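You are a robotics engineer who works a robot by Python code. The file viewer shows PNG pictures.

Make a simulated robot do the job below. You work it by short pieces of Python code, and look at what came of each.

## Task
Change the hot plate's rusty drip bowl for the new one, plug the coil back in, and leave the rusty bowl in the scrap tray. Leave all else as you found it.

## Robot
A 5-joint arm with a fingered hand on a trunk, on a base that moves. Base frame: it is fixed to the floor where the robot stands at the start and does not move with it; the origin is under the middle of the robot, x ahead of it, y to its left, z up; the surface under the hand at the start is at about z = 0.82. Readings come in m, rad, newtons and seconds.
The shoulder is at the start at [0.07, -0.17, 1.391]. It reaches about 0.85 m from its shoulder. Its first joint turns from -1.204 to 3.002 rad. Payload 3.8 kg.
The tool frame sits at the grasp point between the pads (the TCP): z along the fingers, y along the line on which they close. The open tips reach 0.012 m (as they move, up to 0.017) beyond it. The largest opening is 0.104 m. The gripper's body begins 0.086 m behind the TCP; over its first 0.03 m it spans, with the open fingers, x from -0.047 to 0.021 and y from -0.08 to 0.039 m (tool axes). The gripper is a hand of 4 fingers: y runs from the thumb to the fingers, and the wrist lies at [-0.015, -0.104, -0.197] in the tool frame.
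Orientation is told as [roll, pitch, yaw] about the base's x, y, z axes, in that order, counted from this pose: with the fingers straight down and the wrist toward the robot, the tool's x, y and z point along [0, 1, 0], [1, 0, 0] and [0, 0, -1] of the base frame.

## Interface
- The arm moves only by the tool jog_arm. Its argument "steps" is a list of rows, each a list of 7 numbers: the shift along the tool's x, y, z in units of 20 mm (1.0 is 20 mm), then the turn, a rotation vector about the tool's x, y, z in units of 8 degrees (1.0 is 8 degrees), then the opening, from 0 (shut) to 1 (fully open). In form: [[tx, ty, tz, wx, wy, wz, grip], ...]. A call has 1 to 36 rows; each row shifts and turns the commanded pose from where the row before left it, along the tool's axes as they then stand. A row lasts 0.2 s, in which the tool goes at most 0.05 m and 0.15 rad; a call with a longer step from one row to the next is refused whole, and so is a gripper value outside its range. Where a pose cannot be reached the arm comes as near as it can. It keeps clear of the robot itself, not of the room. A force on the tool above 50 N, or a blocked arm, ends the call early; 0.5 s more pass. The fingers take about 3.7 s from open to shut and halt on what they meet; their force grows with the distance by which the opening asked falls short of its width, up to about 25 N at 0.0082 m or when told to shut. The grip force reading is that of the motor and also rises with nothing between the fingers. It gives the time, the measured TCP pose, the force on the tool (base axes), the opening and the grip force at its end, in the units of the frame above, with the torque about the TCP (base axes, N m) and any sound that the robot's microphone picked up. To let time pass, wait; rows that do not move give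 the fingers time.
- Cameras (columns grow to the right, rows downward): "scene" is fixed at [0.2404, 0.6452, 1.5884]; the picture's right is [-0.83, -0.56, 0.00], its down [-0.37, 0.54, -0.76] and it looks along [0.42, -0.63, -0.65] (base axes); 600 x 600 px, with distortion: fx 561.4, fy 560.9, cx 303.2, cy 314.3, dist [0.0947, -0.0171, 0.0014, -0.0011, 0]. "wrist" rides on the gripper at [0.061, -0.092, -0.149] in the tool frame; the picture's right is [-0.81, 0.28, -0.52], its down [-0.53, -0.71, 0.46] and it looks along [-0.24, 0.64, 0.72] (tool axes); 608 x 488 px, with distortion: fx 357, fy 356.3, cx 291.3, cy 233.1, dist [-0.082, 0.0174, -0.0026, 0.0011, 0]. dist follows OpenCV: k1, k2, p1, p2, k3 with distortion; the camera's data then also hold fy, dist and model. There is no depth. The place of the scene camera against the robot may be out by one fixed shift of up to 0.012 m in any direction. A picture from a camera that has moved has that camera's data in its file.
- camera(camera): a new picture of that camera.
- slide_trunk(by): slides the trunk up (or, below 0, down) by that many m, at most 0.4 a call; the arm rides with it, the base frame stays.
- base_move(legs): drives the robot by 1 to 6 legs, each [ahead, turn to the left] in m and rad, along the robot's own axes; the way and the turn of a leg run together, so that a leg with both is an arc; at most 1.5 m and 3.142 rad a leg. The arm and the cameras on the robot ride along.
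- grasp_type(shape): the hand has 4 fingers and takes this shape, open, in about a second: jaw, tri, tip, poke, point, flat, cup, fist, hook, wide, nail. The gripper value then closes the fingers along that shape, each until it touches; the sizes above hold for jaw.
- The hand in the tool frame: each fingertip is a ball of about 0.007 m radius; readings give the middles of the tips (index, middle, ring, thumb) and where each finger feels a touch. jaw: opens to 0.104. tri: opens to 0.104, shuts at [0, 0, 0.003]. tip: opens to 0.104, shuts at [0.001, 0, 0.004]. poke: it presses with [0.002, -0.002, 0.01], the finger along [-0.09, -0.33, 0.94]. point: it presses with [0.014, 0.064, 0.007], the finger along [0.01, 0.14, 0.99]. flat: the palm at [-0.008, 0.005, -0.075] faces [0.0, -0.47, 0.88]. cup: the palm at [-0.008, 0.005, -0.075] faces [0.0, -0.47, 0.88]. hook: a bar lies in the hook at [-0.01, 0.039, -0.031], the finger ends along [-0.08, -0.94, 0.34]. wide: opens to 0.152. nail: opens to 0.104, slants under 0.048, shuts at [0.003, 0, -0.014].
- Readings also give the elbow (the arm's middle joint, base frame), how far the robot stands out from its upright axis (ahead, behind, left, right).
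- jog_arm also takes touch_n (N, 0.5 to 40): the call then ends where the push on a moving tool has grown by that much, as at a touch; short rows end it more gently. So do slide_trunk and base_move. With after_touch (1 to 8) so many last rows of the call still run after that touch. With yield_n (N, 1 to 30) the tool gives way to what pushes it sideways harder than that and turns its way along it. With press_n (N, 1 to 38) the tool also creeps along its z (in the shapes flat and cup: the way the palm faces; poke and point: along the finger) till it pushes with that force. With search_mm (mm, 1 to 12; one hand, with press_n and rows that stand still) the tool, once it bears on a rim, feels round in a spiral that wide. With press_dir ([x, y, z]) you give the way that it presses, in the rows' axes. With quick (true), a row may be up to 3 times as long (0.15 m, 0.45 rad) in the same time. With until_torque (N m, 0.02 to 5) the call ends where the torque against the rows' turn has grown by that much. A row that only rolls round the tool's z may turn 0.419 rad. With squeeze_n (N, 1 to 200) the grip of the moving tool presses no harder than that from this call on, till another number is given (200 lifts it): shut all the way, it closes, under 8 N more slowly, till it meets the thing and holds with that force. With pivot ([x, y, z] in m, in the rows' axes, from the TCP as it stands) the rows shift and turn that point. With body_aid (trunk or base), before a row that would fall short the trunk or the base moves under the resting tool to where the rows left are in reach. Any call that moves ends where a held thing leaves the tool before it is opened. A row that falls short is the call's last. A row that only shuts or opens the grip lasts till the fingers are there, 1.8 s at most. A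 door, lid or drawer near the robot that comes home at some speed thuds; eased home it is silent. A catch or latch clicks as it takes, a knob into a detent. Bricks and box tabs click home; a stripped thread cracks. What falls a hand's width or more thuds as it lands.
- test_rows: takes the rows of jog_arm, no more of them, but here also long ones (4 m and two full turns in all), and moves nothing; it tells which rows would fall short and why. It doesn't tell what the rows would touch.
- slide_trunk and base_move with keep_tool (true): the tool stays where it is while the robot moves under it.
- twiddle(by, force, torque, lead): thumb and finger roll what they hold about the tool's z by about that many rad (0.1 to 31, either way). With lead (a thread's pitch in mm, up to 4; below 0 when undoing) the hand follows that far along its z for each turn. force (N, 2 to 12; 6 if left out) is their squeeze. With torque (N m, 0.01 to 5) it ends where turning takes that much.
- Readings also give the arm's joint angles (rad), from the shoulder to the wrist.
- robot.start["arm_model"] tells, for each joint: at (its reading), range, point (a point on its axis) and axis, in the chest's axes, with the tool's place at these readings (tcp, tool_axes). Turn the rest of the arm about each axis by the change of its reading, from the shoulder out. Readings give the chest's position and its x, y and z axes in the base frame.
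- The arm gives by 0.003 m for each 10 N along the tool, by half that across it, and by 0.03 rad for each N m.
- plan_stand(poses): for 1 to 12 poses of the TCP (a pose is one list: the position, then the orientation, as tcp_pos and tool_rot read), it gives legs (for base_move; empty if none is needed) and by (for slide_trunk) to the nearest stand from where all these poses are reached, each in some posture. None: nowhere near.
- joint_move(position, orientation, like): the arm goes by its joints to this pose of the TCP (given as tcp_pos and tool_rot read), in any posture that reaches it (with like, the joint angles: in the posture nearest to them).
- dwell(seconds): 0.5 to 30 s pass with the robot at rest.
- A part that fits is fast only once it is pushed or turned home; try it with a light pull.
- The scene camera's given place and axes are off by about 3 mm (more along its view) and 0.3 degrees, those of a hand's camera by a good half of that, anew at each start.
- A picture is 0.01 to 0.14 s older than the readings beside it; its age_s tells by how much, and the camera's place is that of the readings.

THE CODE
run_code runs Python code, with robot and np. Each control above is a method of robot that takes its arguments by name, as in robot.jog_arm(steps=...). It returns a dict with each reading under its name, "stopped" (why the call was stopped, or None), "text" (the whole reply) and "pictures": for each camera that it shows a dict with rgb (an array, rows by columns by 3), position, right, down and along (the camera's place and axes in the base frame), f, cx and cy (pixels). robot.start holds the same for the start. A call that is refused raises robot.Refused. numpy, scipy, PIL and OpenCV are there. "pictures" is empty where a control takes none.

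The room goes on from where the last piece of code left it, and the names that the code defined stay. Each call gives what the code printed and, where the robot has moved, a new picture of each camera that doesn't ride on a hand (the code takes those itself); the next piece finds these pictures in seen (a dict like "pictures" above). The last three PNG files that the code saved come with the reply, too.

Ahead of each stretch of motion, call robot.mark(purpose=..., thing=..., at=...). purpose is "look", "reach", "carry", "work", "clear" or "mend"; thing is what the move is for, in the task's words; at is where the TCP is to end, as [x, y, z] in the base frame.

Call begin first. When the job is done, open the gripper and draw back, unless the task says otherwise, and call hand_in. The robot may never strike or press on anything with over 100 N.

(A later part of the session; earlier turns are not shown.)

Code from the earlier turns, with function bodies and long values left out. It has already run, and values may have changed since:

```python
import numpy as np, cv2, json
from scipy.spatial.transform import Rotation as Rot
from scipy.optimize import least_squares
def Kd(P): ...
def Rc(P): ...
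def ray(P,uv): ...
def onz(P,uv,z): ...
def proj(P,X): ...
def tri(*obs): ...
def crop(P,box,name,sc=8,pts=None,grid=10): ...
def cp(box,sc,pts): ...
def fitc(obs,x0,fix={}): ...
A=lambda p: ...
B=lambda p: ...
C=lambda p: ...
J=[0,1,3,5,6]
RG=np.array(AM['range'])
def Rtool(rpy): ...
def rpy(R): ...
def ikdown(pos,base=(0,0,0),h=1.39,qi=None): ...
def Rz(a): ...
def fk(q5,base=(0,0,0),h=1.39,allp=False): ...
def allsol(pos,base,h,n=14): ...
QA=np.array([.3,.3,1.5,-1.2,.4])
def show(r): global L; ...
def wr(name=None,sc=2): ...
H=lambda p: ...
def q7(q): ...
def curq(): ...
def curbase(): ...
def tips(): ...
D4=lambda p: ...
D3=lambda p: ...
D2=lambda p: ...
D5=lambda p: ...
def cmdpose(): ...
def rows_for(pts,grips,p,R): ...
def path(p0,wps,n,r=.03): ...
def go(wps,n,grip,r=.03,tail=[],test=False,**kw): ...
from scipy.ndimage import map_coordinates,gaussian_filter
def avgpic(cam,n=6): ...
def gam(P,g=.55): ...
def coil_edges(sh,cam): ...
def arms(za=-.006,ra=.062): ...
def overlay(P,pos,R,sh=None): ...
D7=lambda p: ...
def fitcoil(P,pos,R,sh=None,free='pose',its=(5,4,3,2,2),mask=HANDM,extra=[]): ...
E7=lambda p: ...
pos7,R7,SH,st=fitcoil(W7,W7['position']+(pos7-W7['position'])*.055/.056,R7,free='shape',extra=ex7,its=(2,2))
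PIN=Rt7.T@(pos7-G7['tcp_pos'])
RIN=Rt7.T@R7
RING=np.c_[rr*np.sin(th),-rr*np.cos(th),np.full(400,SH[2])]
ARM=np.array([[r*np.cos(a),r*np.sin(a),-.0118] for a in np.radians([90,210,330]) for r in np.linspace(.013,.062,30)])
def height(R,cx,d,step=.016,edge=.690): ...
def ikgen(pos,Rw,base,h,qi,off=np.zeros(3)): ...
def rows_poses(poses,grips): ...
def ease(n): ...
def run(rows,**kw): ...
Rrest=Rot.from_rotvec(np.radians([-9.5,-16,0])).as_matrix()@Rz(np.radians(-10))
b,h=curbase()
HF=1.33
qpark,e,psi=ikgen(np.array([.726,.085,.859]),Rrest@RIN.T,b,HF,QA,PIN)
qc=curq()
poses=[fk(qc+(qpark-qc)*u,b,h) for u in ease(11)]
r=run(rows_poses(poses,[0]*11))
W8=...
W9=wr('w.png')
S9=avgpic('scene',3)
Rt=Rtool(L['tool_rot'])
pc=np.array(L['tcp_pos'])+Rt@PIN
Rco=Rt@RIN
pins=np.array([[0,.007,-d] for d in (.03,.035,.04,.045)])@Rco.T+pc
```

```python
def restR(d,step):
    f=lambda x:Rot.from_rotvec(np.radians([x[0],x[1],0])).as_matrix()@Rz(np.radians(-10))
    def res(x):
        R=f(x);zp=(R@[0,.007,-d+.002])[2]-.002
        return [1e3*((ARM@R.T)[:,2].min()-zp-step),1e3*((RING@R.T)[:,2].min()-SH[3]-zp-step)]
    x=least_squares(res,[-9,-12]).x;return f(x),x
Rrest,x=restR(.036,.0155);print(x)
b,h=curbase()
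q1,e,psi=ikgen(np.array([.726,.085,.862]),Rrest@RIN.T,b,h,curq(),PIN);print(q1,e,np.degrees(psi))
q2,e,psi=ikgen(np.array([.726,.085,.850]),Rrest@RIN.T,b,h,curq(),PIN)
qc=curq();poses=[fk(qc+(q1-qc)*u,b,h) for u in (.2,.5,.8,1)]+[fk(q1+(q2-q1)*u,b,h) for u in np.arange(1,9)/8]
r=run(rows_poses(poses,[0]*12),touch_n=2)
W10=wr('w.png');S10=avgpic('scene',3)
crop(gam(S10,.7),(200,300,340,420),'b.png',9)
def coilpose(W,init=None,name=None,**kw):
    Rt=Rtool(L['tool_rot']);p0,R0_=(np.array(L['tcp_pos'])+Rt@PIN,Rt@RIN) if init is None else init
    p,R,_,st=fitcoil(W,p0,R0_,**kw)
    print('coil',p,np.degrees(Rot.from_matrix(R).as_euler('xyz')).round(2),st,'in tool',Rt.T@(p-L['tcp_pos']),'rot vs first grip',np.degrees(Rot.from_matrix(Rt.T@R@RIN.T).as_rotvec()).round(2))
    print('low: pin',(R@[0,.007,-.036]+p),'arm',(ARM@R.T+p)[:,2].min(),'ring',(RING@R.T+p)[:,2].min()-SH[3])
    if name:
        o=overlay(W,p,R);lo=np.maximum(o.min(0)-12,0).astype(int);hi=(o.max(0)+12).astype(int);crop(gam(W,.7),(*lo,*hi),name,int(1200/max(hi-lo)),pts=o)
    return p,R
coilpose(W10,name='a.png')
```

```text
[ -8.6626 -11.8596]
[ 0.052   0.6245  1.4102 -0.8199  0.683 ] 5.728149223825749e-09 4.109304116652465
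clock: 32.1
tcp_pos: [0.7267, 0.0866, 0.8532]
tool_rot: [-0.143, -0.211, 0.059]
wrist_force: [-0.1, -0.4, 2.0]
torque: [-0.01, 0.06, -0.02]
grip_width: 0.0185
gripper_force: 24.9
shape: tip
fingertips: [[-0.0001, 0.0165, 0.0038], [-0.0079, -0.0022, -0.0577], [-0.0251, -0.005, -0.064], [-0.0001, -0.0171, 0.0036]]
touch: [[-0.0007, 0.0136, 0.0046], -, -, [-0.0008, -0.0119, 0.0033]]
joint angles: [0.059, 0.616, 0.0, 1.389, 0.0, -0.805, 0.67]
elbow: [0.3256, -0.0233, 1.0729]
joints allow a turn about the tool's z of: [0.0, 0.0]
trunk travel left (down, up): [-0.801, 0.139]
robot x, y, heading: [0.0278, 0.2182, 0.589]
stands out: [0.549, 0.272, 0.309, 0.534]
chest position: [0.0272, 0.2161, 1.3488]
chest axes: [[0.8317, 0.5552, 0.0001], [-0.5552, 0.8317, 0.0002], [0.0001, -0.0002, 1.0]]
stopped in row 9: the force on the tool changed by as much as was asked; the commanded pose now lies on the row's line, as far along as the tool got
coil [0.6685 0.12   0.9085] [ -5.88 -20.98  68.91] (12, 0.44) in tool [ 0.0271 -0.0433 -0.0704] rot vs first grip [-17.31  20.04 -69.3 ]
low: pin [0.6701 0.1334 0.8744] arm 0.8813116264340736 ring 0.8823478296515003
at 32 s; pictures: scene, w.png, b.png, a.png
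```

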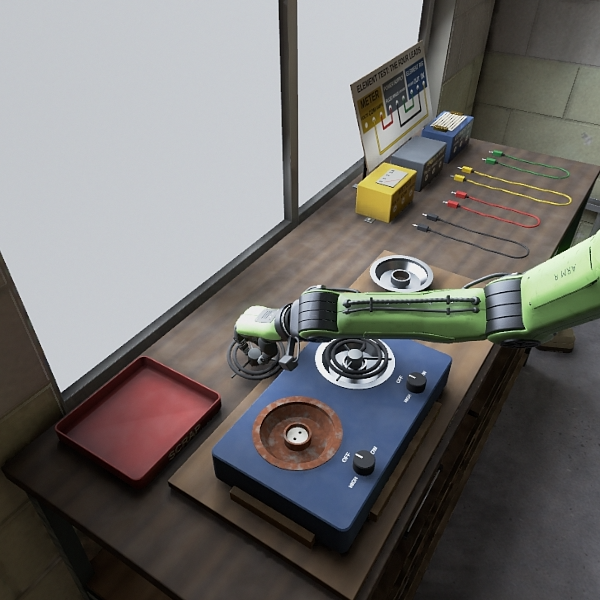

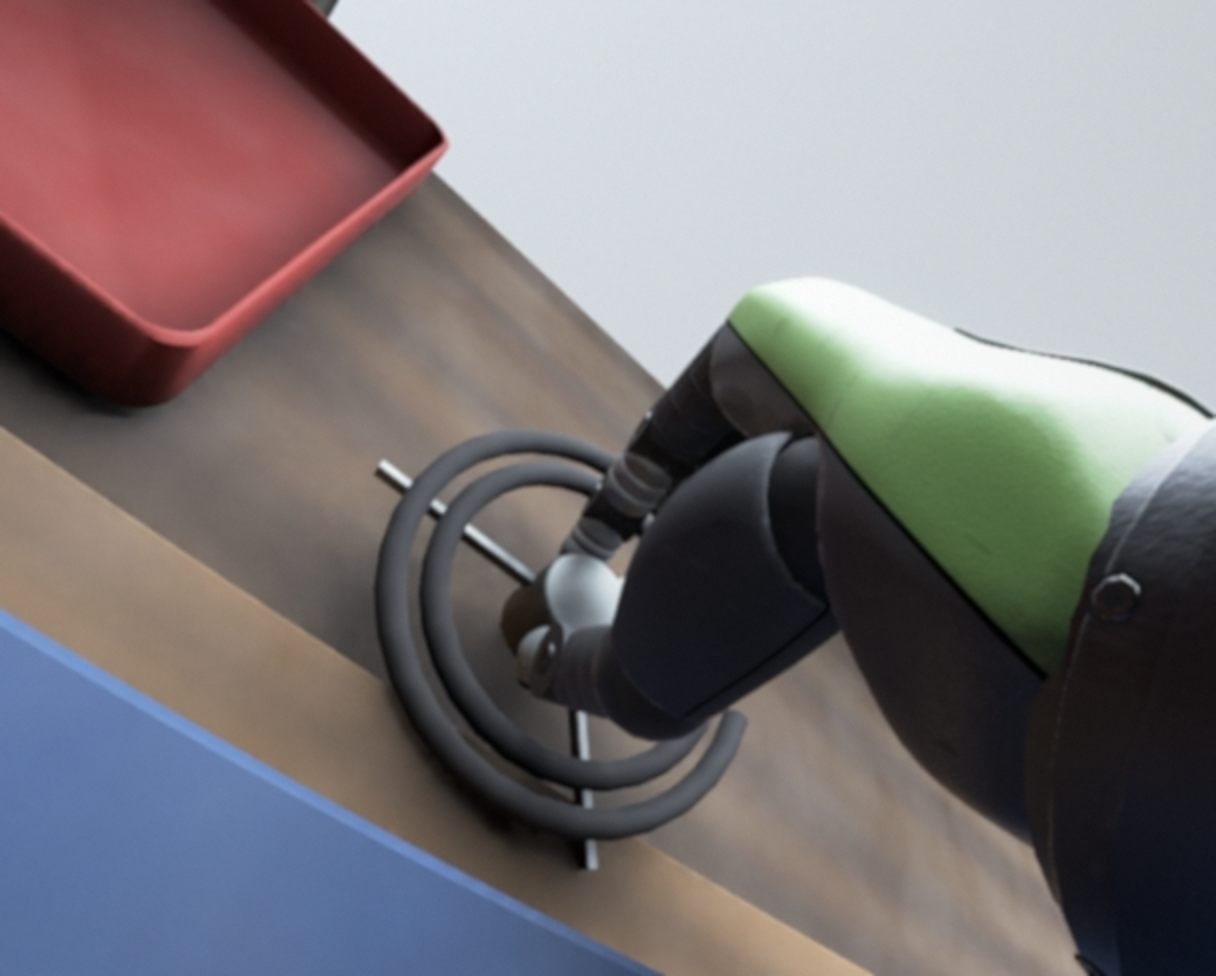

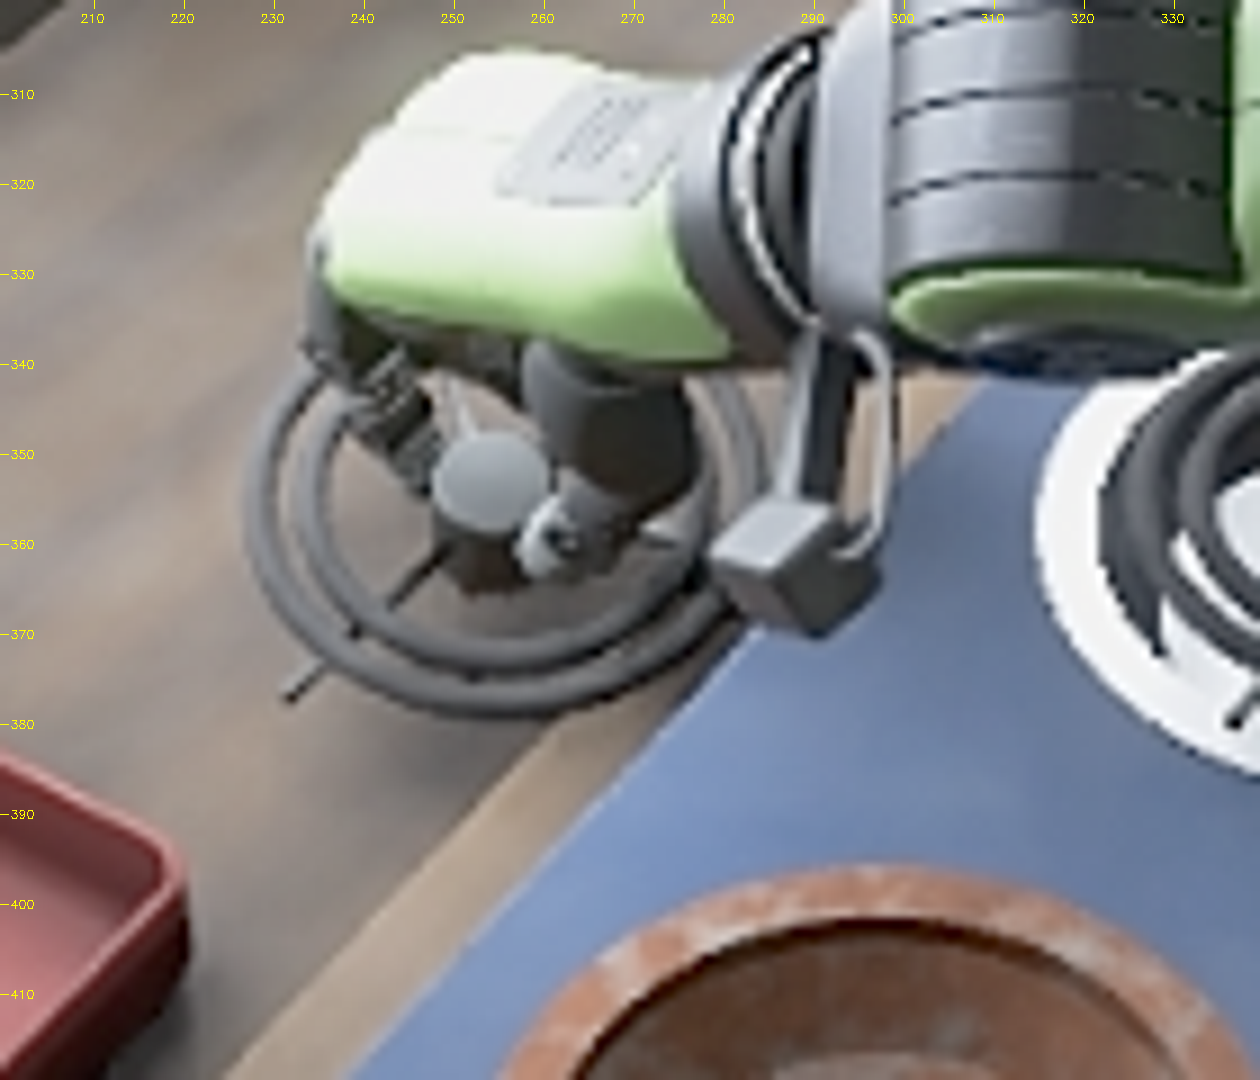

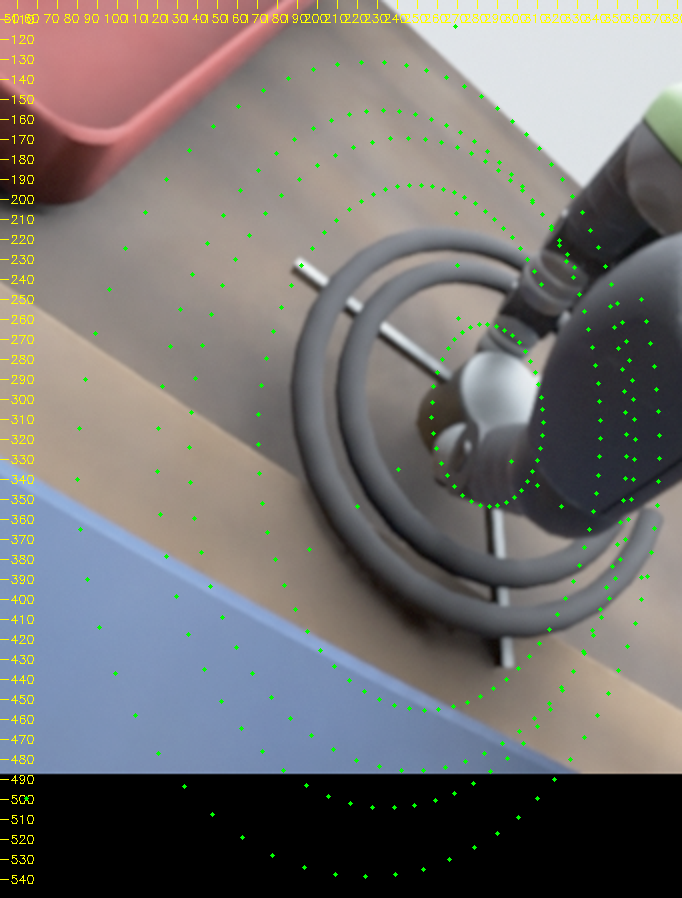

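```python
def ridge(W,uv,dirv,w=2.5):
    G=W['rgb'].astype(float).min(2);d=np.array(dirv,float);d/=np.linalg.norm(d);n=np.array([d[1],-d[0]]);ss=np.arange(-w,w+.01,.1)
    v=sum(map_coordinates(G,[uv[1]+ss*n[1]+k*d[1],uv[0]+ss*n[0]+k*d[0]],order=3) for k in (-1,0,1));v=np.clip(v-(v.max()*.8),0,None)
    return np.array(uv)+n*(v@ss)/v.sum()
def armpts(W,d):
    out=[]
    for ang,pts in d.items():
        pts=np.array(H(pts));out+=[(ang,ridge(W,p,pts[-1]-pts[0])) for p in pts]
    return out
ex=armpts(W10,{90:[(389,470),(402,480),(474,537),(515,567)],210:[(583,722),(585,750),(591,848),(592,861)]})
C10=coilpose(W10,name='a.png',extra=ex)
```

```text
coil [0.7283 0.0846 0.858 ] [ -7.25 -12.11  -3.82] (145, 0.38) in tool [-0.0027  0.0025 -0.004 ] rot vs first grip [ 0.79 -0.44 -0.97]
low: pin [0.7361 0.0865 0.8222] arm 0.8388965143916094 ring 0.838362813842553
at 32 s; pictures: a.png
```

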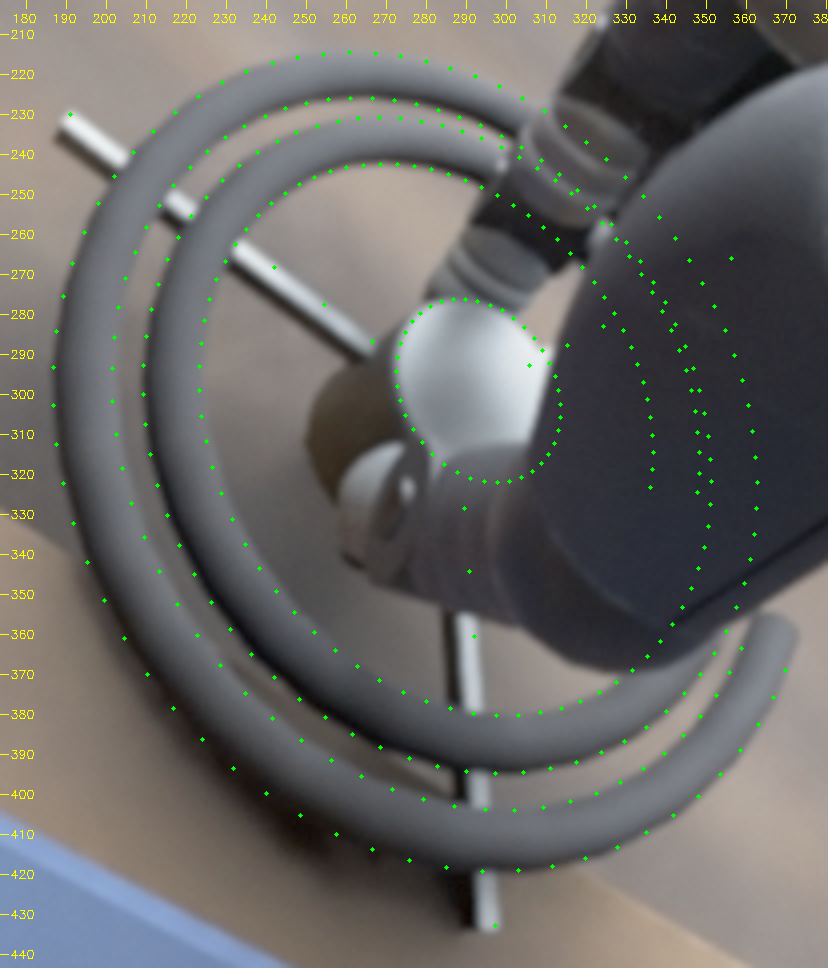

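```python
GP=dict(L);CGP=cmdpose();print(CGP[0],rpy(CGP[1]))
robot.mark(purpose='clear',thing='coil',at=(CGP[0]-CGP[1][:,2]*.025).tolist())
show(robot.jog_arm(steps=[[0,0,0,0,0,0,.029/.104]]))
W11=wr('w.png')
crop(gam(W11,.7),(175,205,385,445),'a.png',5)
```

```text
[0.7264 0.0856 0.8539] [-0.1439 -0.2144  0.0615]
clock: 33.4
tcp_pos: [0.7268, 0.0861, 0.8531]
tool_rot: [-0.145, -0.213, 0.059]
wrist_force: [1.2, 0.1, -0.6]
mean force: [0.06, 0.09, 0.23]
torque: [-0.01, -0.01, 0.02]
grip_width: 0.0301
gripper_force: 0.1
shape: tip
fingertips: [[-0.0003, 0.0223, 0.0039], [-0.009, -0.005, -0.0503], [-0.0244, -0.0071, -0.0584], [-0.0002, -0.0227, 0.0032]]
joint angles: [0.058, 0.618, 0.0, 1.389, 0.0, -0.803, 0.67]
elbow: [0.3257, -0.0231, 1.0755]
joints allow a turn about the tool's z of: [0.0, 0.0]
trunk travel left (down, up): [-0.801, 0.139]
robot x, y, heading: [0.0278, 0.2182, 0.589]
stands out: [0.552, 0.272, 0.309, 0.539]
chest position: [0.0273, 0.2161, 1.3488]
chest axes: [[0.8317, 0.5552, 0.0], [-0.5552, 0.8317, 0.0003], [0.0002, -0.0002, 1.0]]
at 33 s; pictures: scene, w.png, a.png
```

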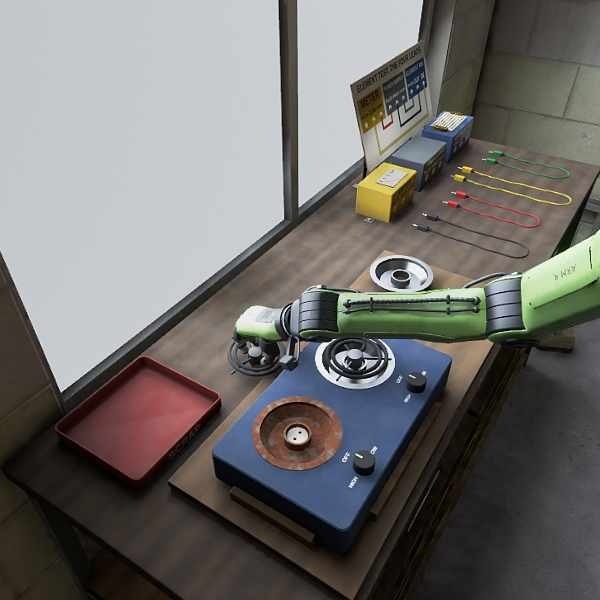

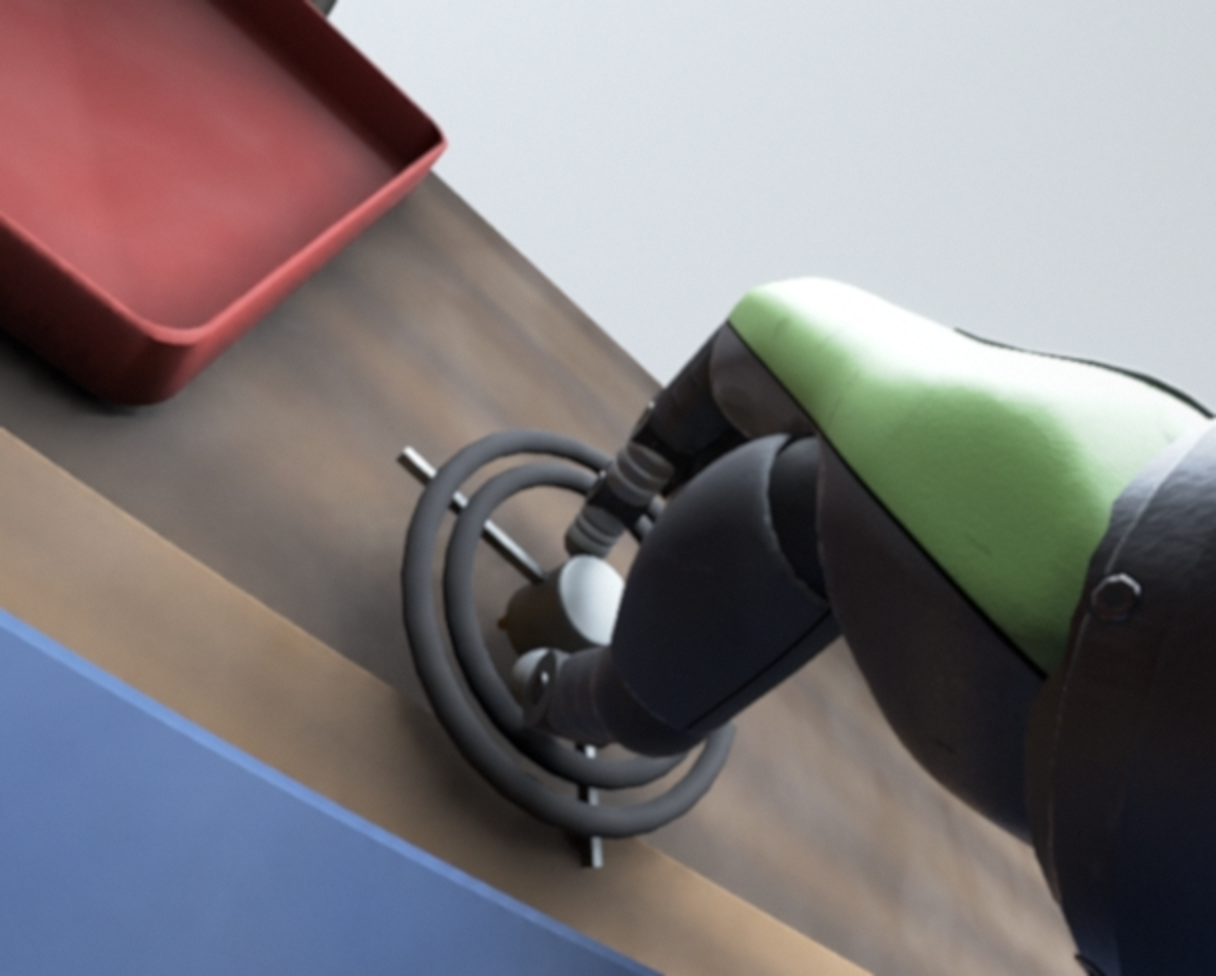

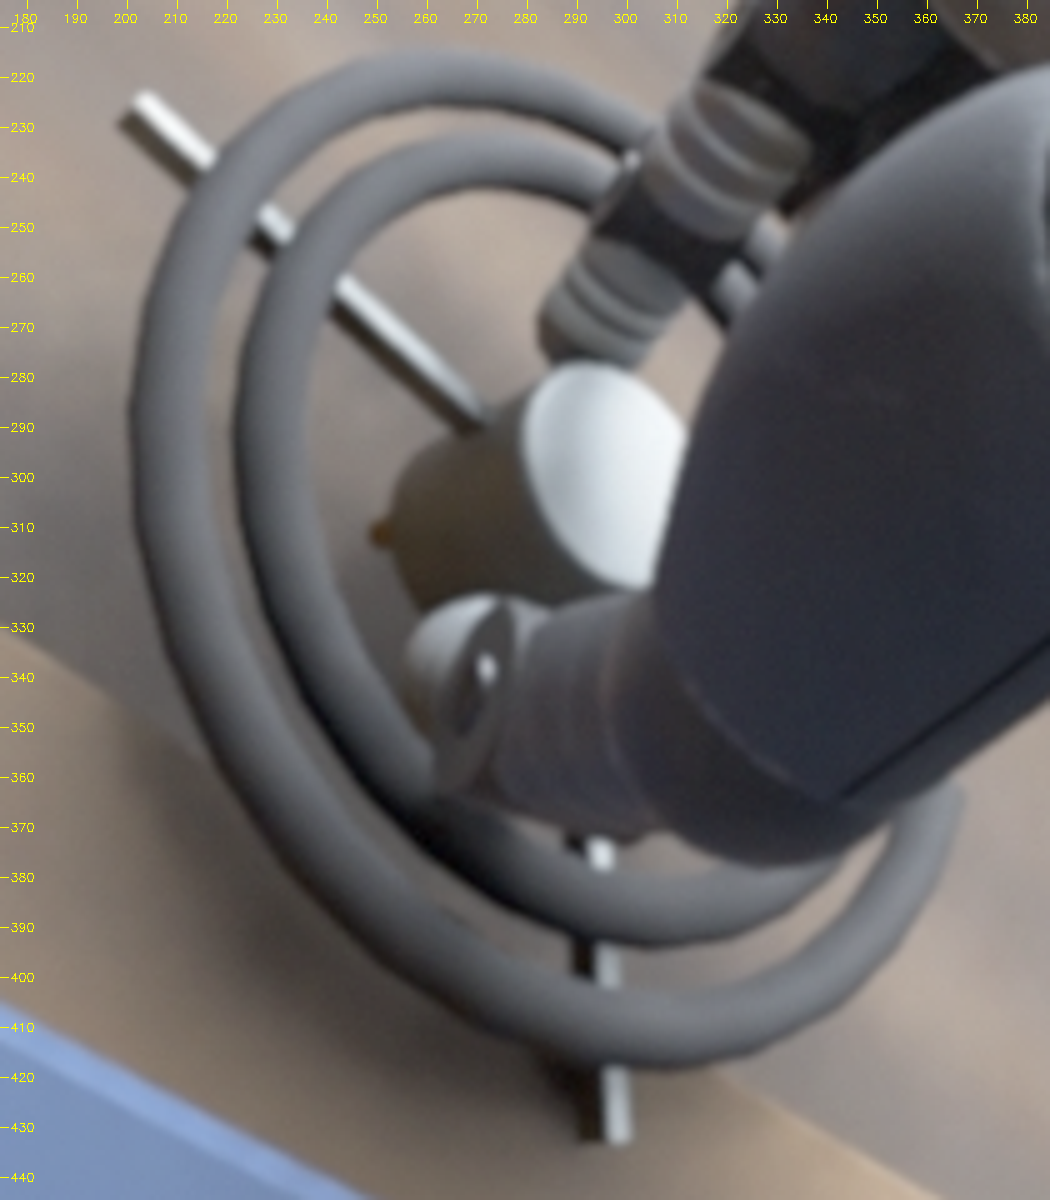

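```python
W11=avgpic('wrist',4)
ex=armpts(W11,{90:[(412,458),(426,471),(497,535),(530,566)],210:[(590,751),(593,796),(597,846),(597,860)]})
Ri=Rot.from_rotvec(np.radians([8,4,0])).as_matrix()@C10[1];piv=C10[1]@[0,.007,-.036]+C10[0]
C11=coilpose(W11,init=(piv-Ri@[0,.007,-.036],Ri),name='a.png',extra=ex,its=(6,5,4,3,2,2))
print((tips()-C11[0])@C11[1])
```

```text
coil [0.7316 0.0826 0.8563] [-0.09 -7.66 -5.53] (144, 0.42) in tool [-0.004   0.0052 -0.0016] rot vs first grip [4.51 7.06 0.51]
low: pin [0.7371 0.0891 0.8206] arm 0.8374795089229141 ring 0.8421276946835853
[[ 0.0169  0.0057 -0.0045]
 [-0.0141 -0.0011  0.048 ]
 [-0.0148 -0.0157  0.0577]
 [-0.0275 -0.001  -0.0075]]
at 33 s; pictures: a.png
```

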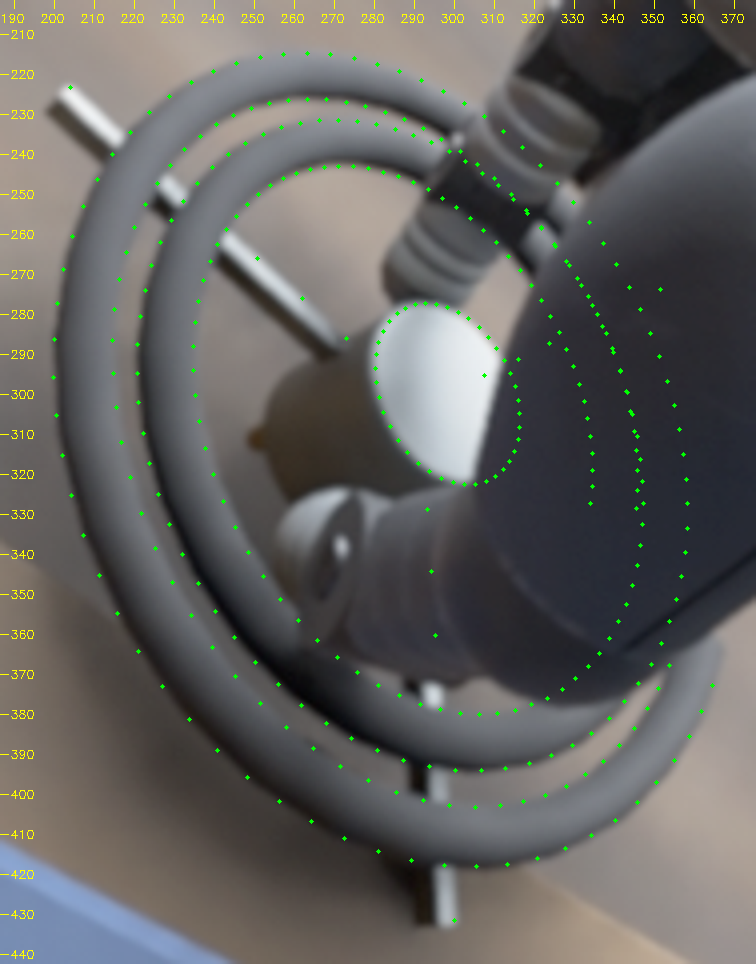

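```python
def ikup(pos,up,base,h,qi):
    up=np.array(up)/np.linalg.norm(up)
    def res(q):
        p,R=fk(q,base,h);return np.r_[p-pos,.3*(R@up-[0,0,1])]
    o=least_squares(res,np.clip(qi,RG[J,0]+1e-3,RG[J,1]-1e-3),bounds=(RG[J,0],RG[J,1]));return o.x,np.linalg.norm(o.fun)
DOWN=np.array([0,0,-1.])
def poses_for(pts,ups):
    b,h=curbase();q=curq();out=[]
    for X,u in zip(pts,ups):
        q,e=ikup(np.array(X),u,b,h,q);assert e<.002,(X,e);out.append(fk(q,b,h))
    return out
def blend(a,b_,n,i0,i1):
    t=np.clip((np.arange(1,n+1)-i0)/(i1-i0),0,1);t=3*t*t-2*t**3
    return [np.array(a)*(1-x)+np.array(b_)*x for x in t]
p,R=cmdpose();up0=R.T@[0,0,1.]
pts=[p+[0,0,z] for z in (.002,.006,.012,.021,.034)]
# on from there without a stop
dense=path(pts[-1],[[p[0],p[1],.955],[.5405,.218,.955],[.5405,.218,.925]],400,.04)
s=np.r_[0,np.cumsum(np.linalg.norm(np.diff(dense,axis=0),axis=1))]
v=np.array([18,23,28,32,34,34,34,32,28,23,17,11,6,3.]);u=np.cumsum(v)/v.sum()*s[-1]
pts+=list(np.array([np.interp(u,s,dense[:,k]) for k in range(3)]).T);n=len(pts)
rows=rows_poses(poses_for(pts,blend(up0,DOWN,n,4,16)),[.029/.104]*6+[.054/.104]*(n-6))
robot.mark(purpose='reach',thing='rusty drip bowl',at=[.5405,.218,.8985])
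r=run(rows)
W12=wr('w.png');S12=avgpic('scene',4)
crop(gam(S12,.7),(210,320,310,400),'b.png',12)
```

```text
clock: 37.6
tcp_pos: [0.5409, 0.2177, 0.9258]
tool_rot: [0.0, 0.001, 0.085]
wrist_force: [-0.5, 0.4, -0.2]
torque: [0.02, -0.01, 0.02]
grip_width: 0.0531
gripper_force: 0.0
shape: tip
fingertips: [[-0.0003, 0.034, 0.0042], [-0.0088, -0.0042, -0.046], [-0.0249, -0.0069, -0.0545], [-0.0002, -0.0353, 0.0027]]
joint angles: [-0.113, 0.375, 0.0, 2.15, 0.0, -1.489, 0.651]
elbow: [0.2435, 0.0054, 1.0315]
joints allow a turn about the tool's z of: [0.0, 0.0]
trunk travel left (down, up): [-0.801, 0.139]
robot x, y, heading: [0.0278, 0.2182, 0.589]
stands out: [0.481, 0.272, 0.309, 0.36]
chest position: [0.0273, 0.2161, 1.3488]
chest axes: [[0.8317, 0.5552, 0.0], [-0.5552, 0.8317, 0.0002], [0.0001, -0.0002, 1.0]]
at 38 s; pictures: scene, w.png, b.png
```

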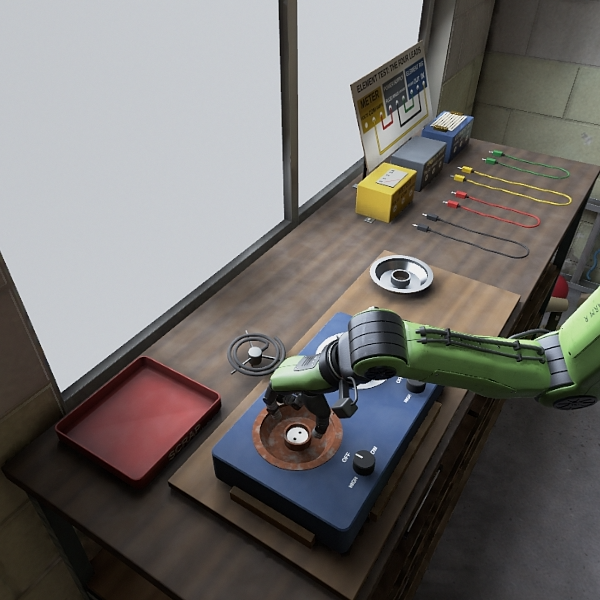

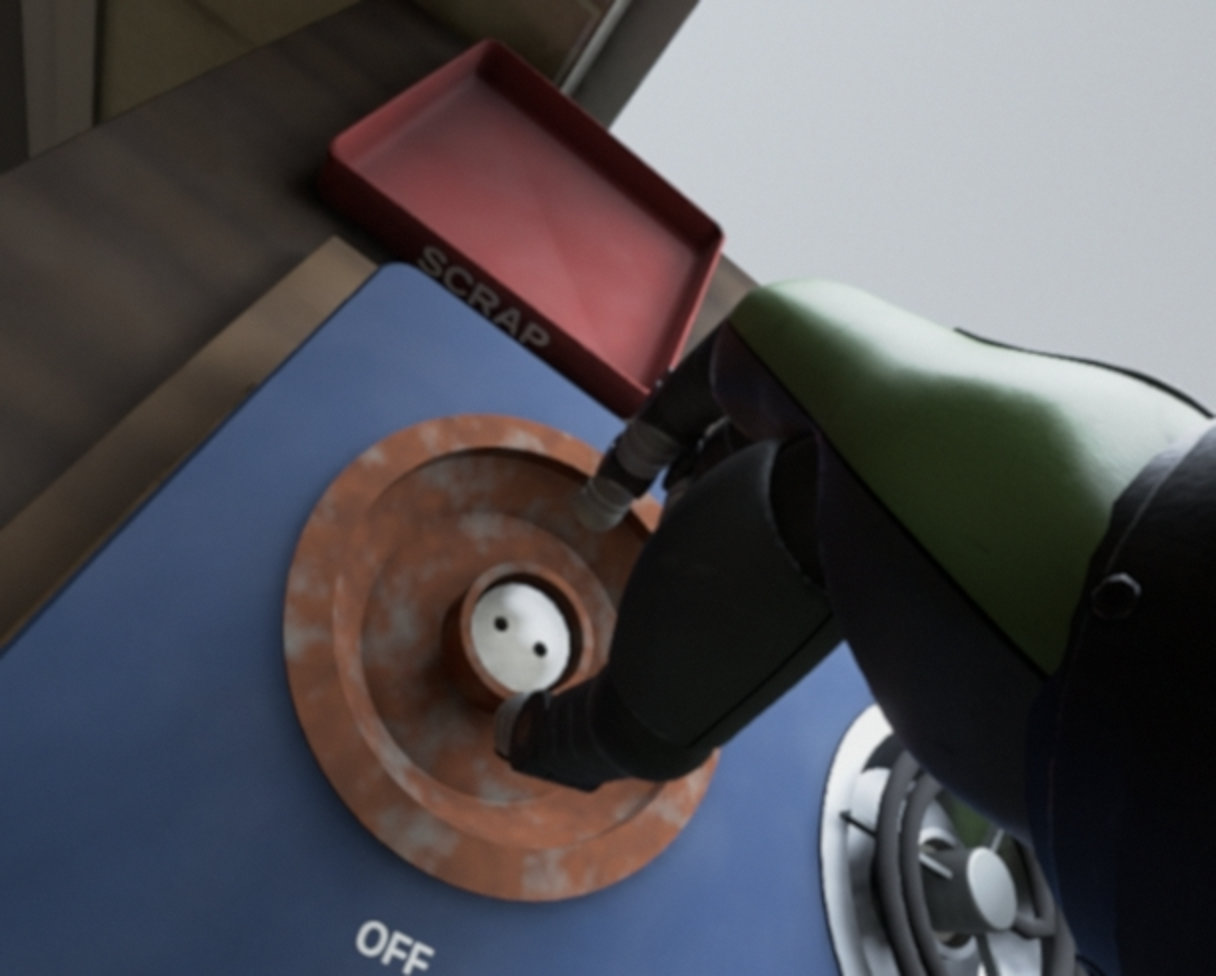

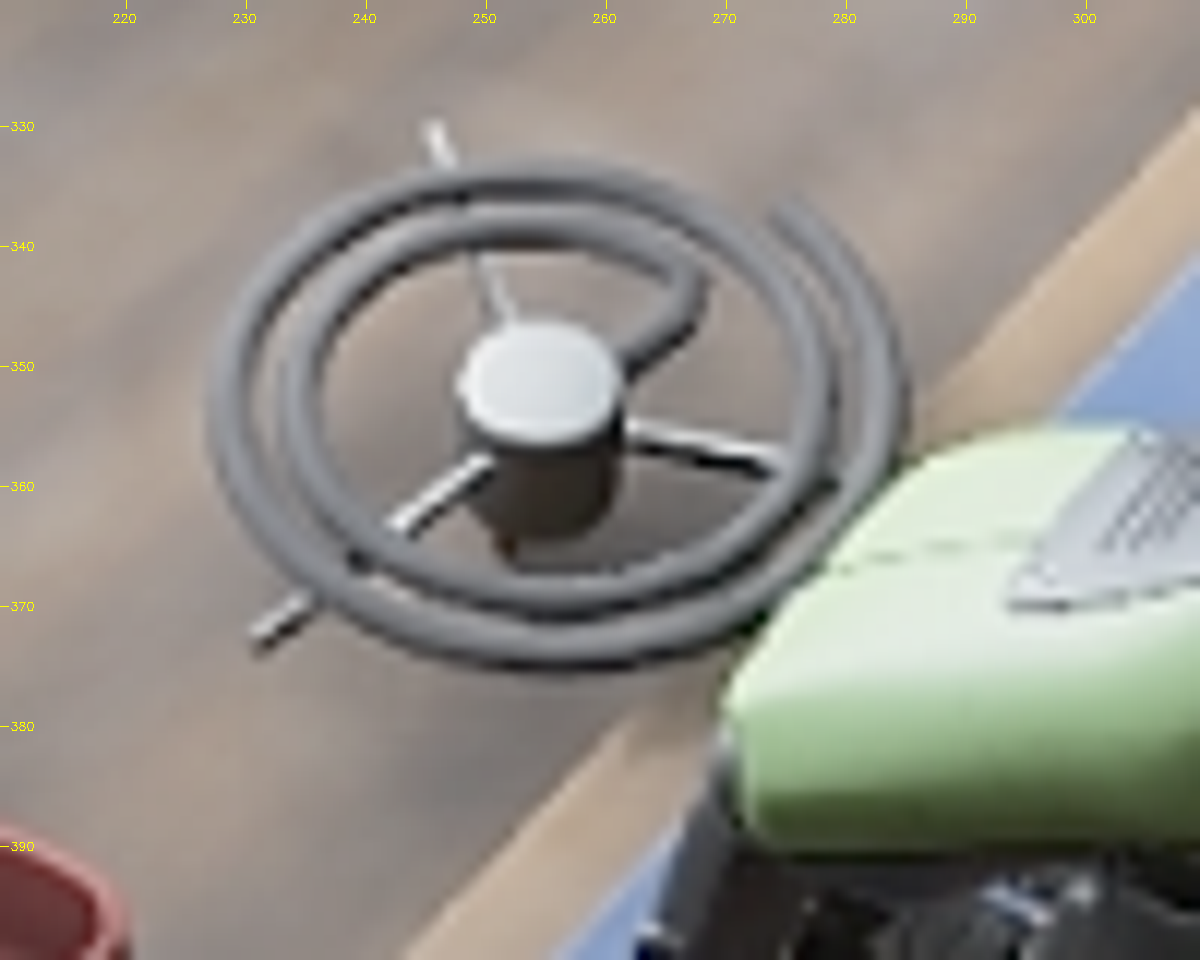

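```python
W12=avgpic('wrist',4);G12=dict(L)
def blob(W,uv,r=5):
    x,y=int(round(uv[0])),int(round(uv[1]));G=W['rgb'][y-r:y+r+1,x-r:x+r+1].astype(float).mean(2);w=np.clip((G.max()+G.min())*.5-G,0,None);Y,X=np.mgrid[-r:r+1,-r:r+1];w=w*(X*X+Y*Y<=r*r);return np.array([x+(w*X).sum()/w.sum(),y+(w*Y).sum()/w.sum()])
ho=[blob(W12,u) for u in H([(501,624),(540,650)])];print(ho)
for z in (.894,.896,.898): print([onz(W12,u,z) for u in ho])
r12=H([(284,625),(320,505),(395,433),(475,414),(590,445),(335,790),(430,870),(540,901),(650,865),(717,765)])
rim=fitc([(W12,r12)],[.545,.21,.9,.068],{3:.068});print(rim)
print(fitc([(W12,H([(461,622),(480,575),(515,562),(565,583),(595,650),(580,685),(490,690)]))],[.545,.21,.9,.02],{0:rim[0][0]}))
r=go([[.5405,.218,.8985]],7,.054/.104,touch_n=4)
if r and not r['stopped']: show(robot.jog_arm(steps=[[0,0,0,0,0,0,0]]))
W13=wr('w.png')
```

```text
[array([249.9747, 311.5673]), array([269.5023, 324.5079])]
[array([0.5412, 0.2251, 0.894 ]), array([0.5413, 0.2109, 0.894 ])]
[array([0.5401, 0.2256, 0.896 ]), array([0.5403, 0.2116, 0.896 ])]
[array([0.539 , 0.2261, 0.898 ]), array([0.5392, 0.2122, 0.898 ])]
(array([0.5409, 0.2177, 0.9071, 0.068 ]), 0.00033)
(array([0.5409, 0.2178, 0.9003, 0.0213]), 0.00033)
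clock: 39.5
tcp_pos: [0.5398, 0.217, 0.8969]
tool_rot: [-0.001, 0.003, 0.123]
wrist_force: [-0.4, -0.9, 0.2]
torque: [0.01, 0.0, 0.01]
grip_width: 0.0531
gripper_force: 0.1
shape: tip
fingertips: [[-0.0003, 0.034, 0.0042], [-0.0088, -0.0042, -0.046], [-0.0249, -0.0069, -0.0545], [-0.0002, -0.0353, 0.0027]]
joint angles: [-0.148, 0.361, 0.0, 2.077, 0.0, -1.372, 0.621]
elbow: [0.2307, 0.0032, 1.0277]
joints allow a turn about the tool's z of: [0.0, 0.0]
trunk travel left (down, up): [-0.801, 0.139]
robot x, y, heading: [0.0278, 0.2182, 0.589]
stands out: [0.48, 0.272, 0.309, 0.354]
chest position: [0.0273, 0.2163, 1.3488]
chest axes: [[0.8317, 0.5552, -0.0001], [-0.5552, 0.8317, 0.0002], [0.0001, -0.0001, 1.0]]
clock: 41.0
tcp_pos: [0.54, 0.217, 0.897]
tool_rot: [-0.001, 0.002, 0.123]
wrist_force: [0.8, -0.4, 0.6]
mean force: [0.31, -0.09, 0.49]
torque: [-0.02, -0.01, -0.02]
grip_width: 0.0327
gripper_force: 25.0
shape: tip
fingertips: [[0.0016, 0.024, 0.0037], [-0.0093, -0.0031, -0.0532], [-0.0251, -0.0069, -0.0607], [0.0, -0.025, 0.003]]
touch: [[0.0004, 0.0204, 0.0047], -, -, [0.0009, -0.0203, 0.0024]]
joint angles: [-0.148, 0.361, 0.0, 2.075, 0.0, -1.372, 0.623]
elbow: [0.2307, 0.0032, 1.0277]
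joints allow a turn about the tool's z of: [0.0, 0.0]
trunk travel left (down, up): [-0.801, 0.139]
robot x, y, heading: [0.0278, 0.2182, 0.589]
stands out: [0.476, 0.272, 0.309, 0.354]
chest position: [0.0271, 0.2161, 1.3488]
chest axes: [[0.8317, 0.5552, 0.0001], [-0.5552, 0.8317, 0.0001], [0.0, -0.0002, 1.0]]
at 41 s; pictures: scene, w.png
```

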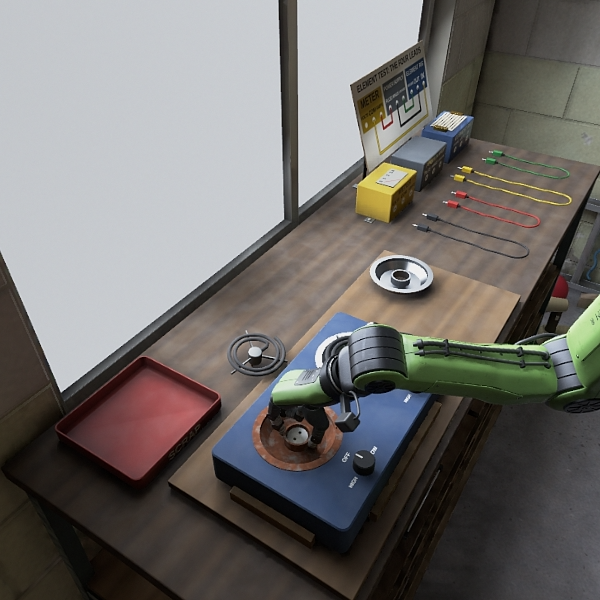

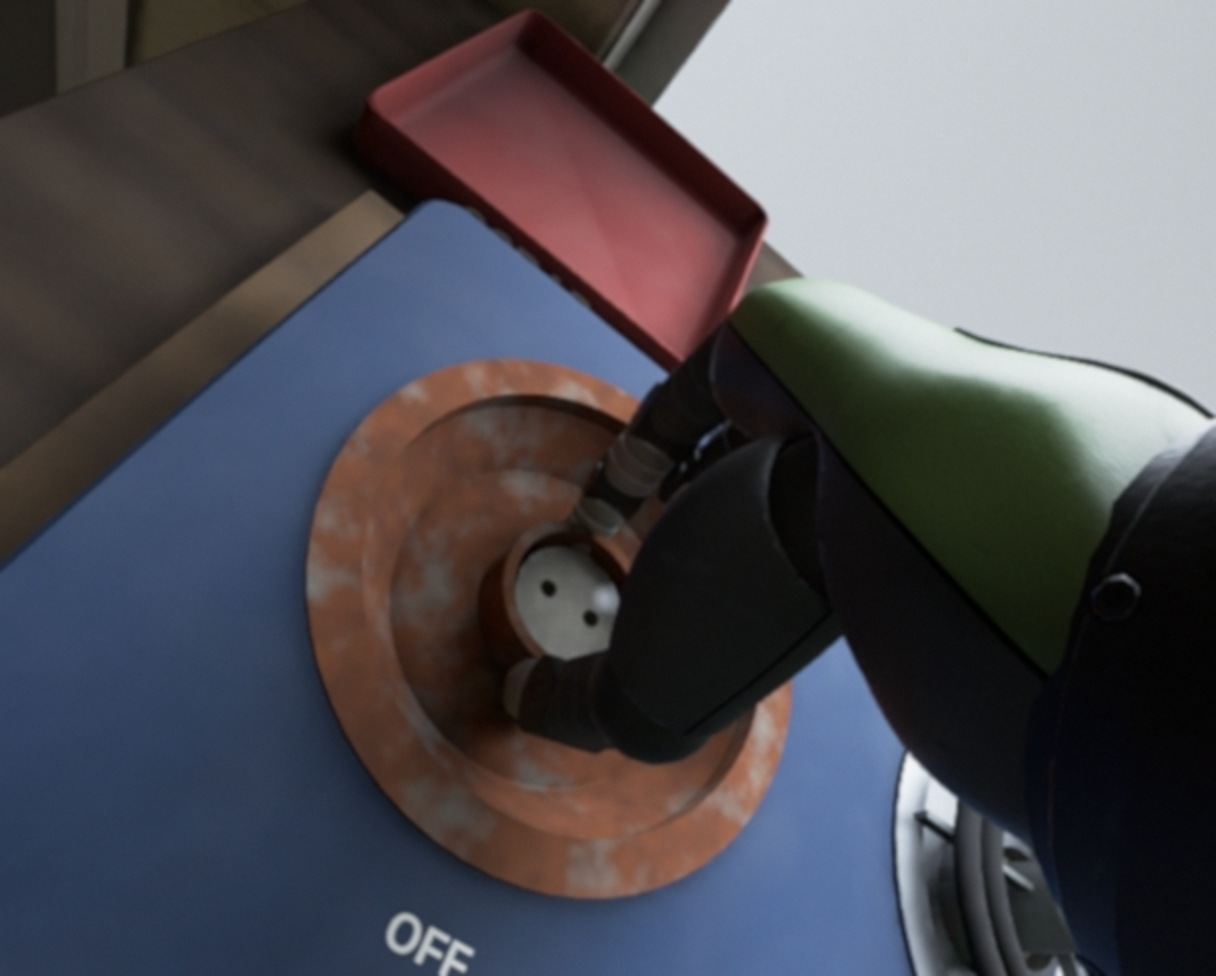

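```python
G13=dict(L);CG13=cmdpose();print(CG13[0]);W13=avgpic('wrist',4)
def along(p0,wps,v,r=.03):
    dense=np.r_[[p0],path(p0,wps,600,r)];s=np.r_[0,np.cumsum(np.linalg.norm(np.diff(dense,axis=0),axis=1))]
    v=np.array(v,float);u=np.cumsum(v)/v.sum()*s[-1];print('scale',round(s[-1]*1e3/v.sum(),2))
    return list(np.array([np.interp(u,s,dense[:,k]) for k in range(3)]).T)
p=CG13[0];b,h=curbase()
print(ikdown(np.array([.803,.29,.832]),b,h,QA))
pts=along(p,[[p[0],p[1],.958],[.803,.29,.948],[.803,.29,.853]],[2,4,7,9,12,16,22,28,33,36,36,36,36,33,29,24,19,14,9,5,2],.032);n=len(pts)
robot.mark(purpose='carry',thing='rusty drip bowl',at=[.803,.29,.839])
r=run(rows_poses(poses_for(pts,[DOWN]*n),[0]*n))
W14=wr('w.png');S14=avgpic('scene',4)
crop(gam(S14,.7),(245,385,350,480),'b.png',12)
```

```text
[0.5405 0.218  0.8979]
(array([ 0.9234,  0.2729,  0.192 , -0.5015,  0.2732]), np.float64(0.0035471040972393842), np.float64(0.1494835695683642))
scale 0.98
clock: 45.6
tcp_pos: [0.8045, 0.2881, 0.8508]
tool_rot: [0.002, -0.001, 0.118]
wrist_force: [0.4, 0.1, -0.9]
torque: [-0.02, -0.04, 0.01]
grip_width: 0.0327
gripper_force: 25.0
shape: tip
fingertips: [[0.0016, 0.024, 0.0037], [-0.0097, -0.0016, -0.0594], [-0.0251, -0.0043, -0.065], [0.0022, -0.025, 0.0027]]
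touch: [[0.002, 0.0198, 0.0038], -, -, [0.0024, -0.0209, 0.003]]
joint angles: [0.826, 0.281, 0.0, 0.464, 0.0, -0.688, 0.323]
elbow: [0.449, 0.1801, 1.1497]
joints allow a turn about the tool's z of: [0.0, 0.0]
trunk travel left (down, up): [-0.801, 0.139]
robot x, y, heading: [0.0278, 0.2182, 0.589]
stands out: [0.736, 0.272, 0.309, 0.426]
chest position: [0.0275, 0.2163, 1.3488]
chest axes: [[0.8317, 0.5552, -0.0002], [-0.5552, 0.8317, 0.0002], [0.0003, -0.0001, 1.0]]
at 46 s; pictures: scene, w.png, b.png
```

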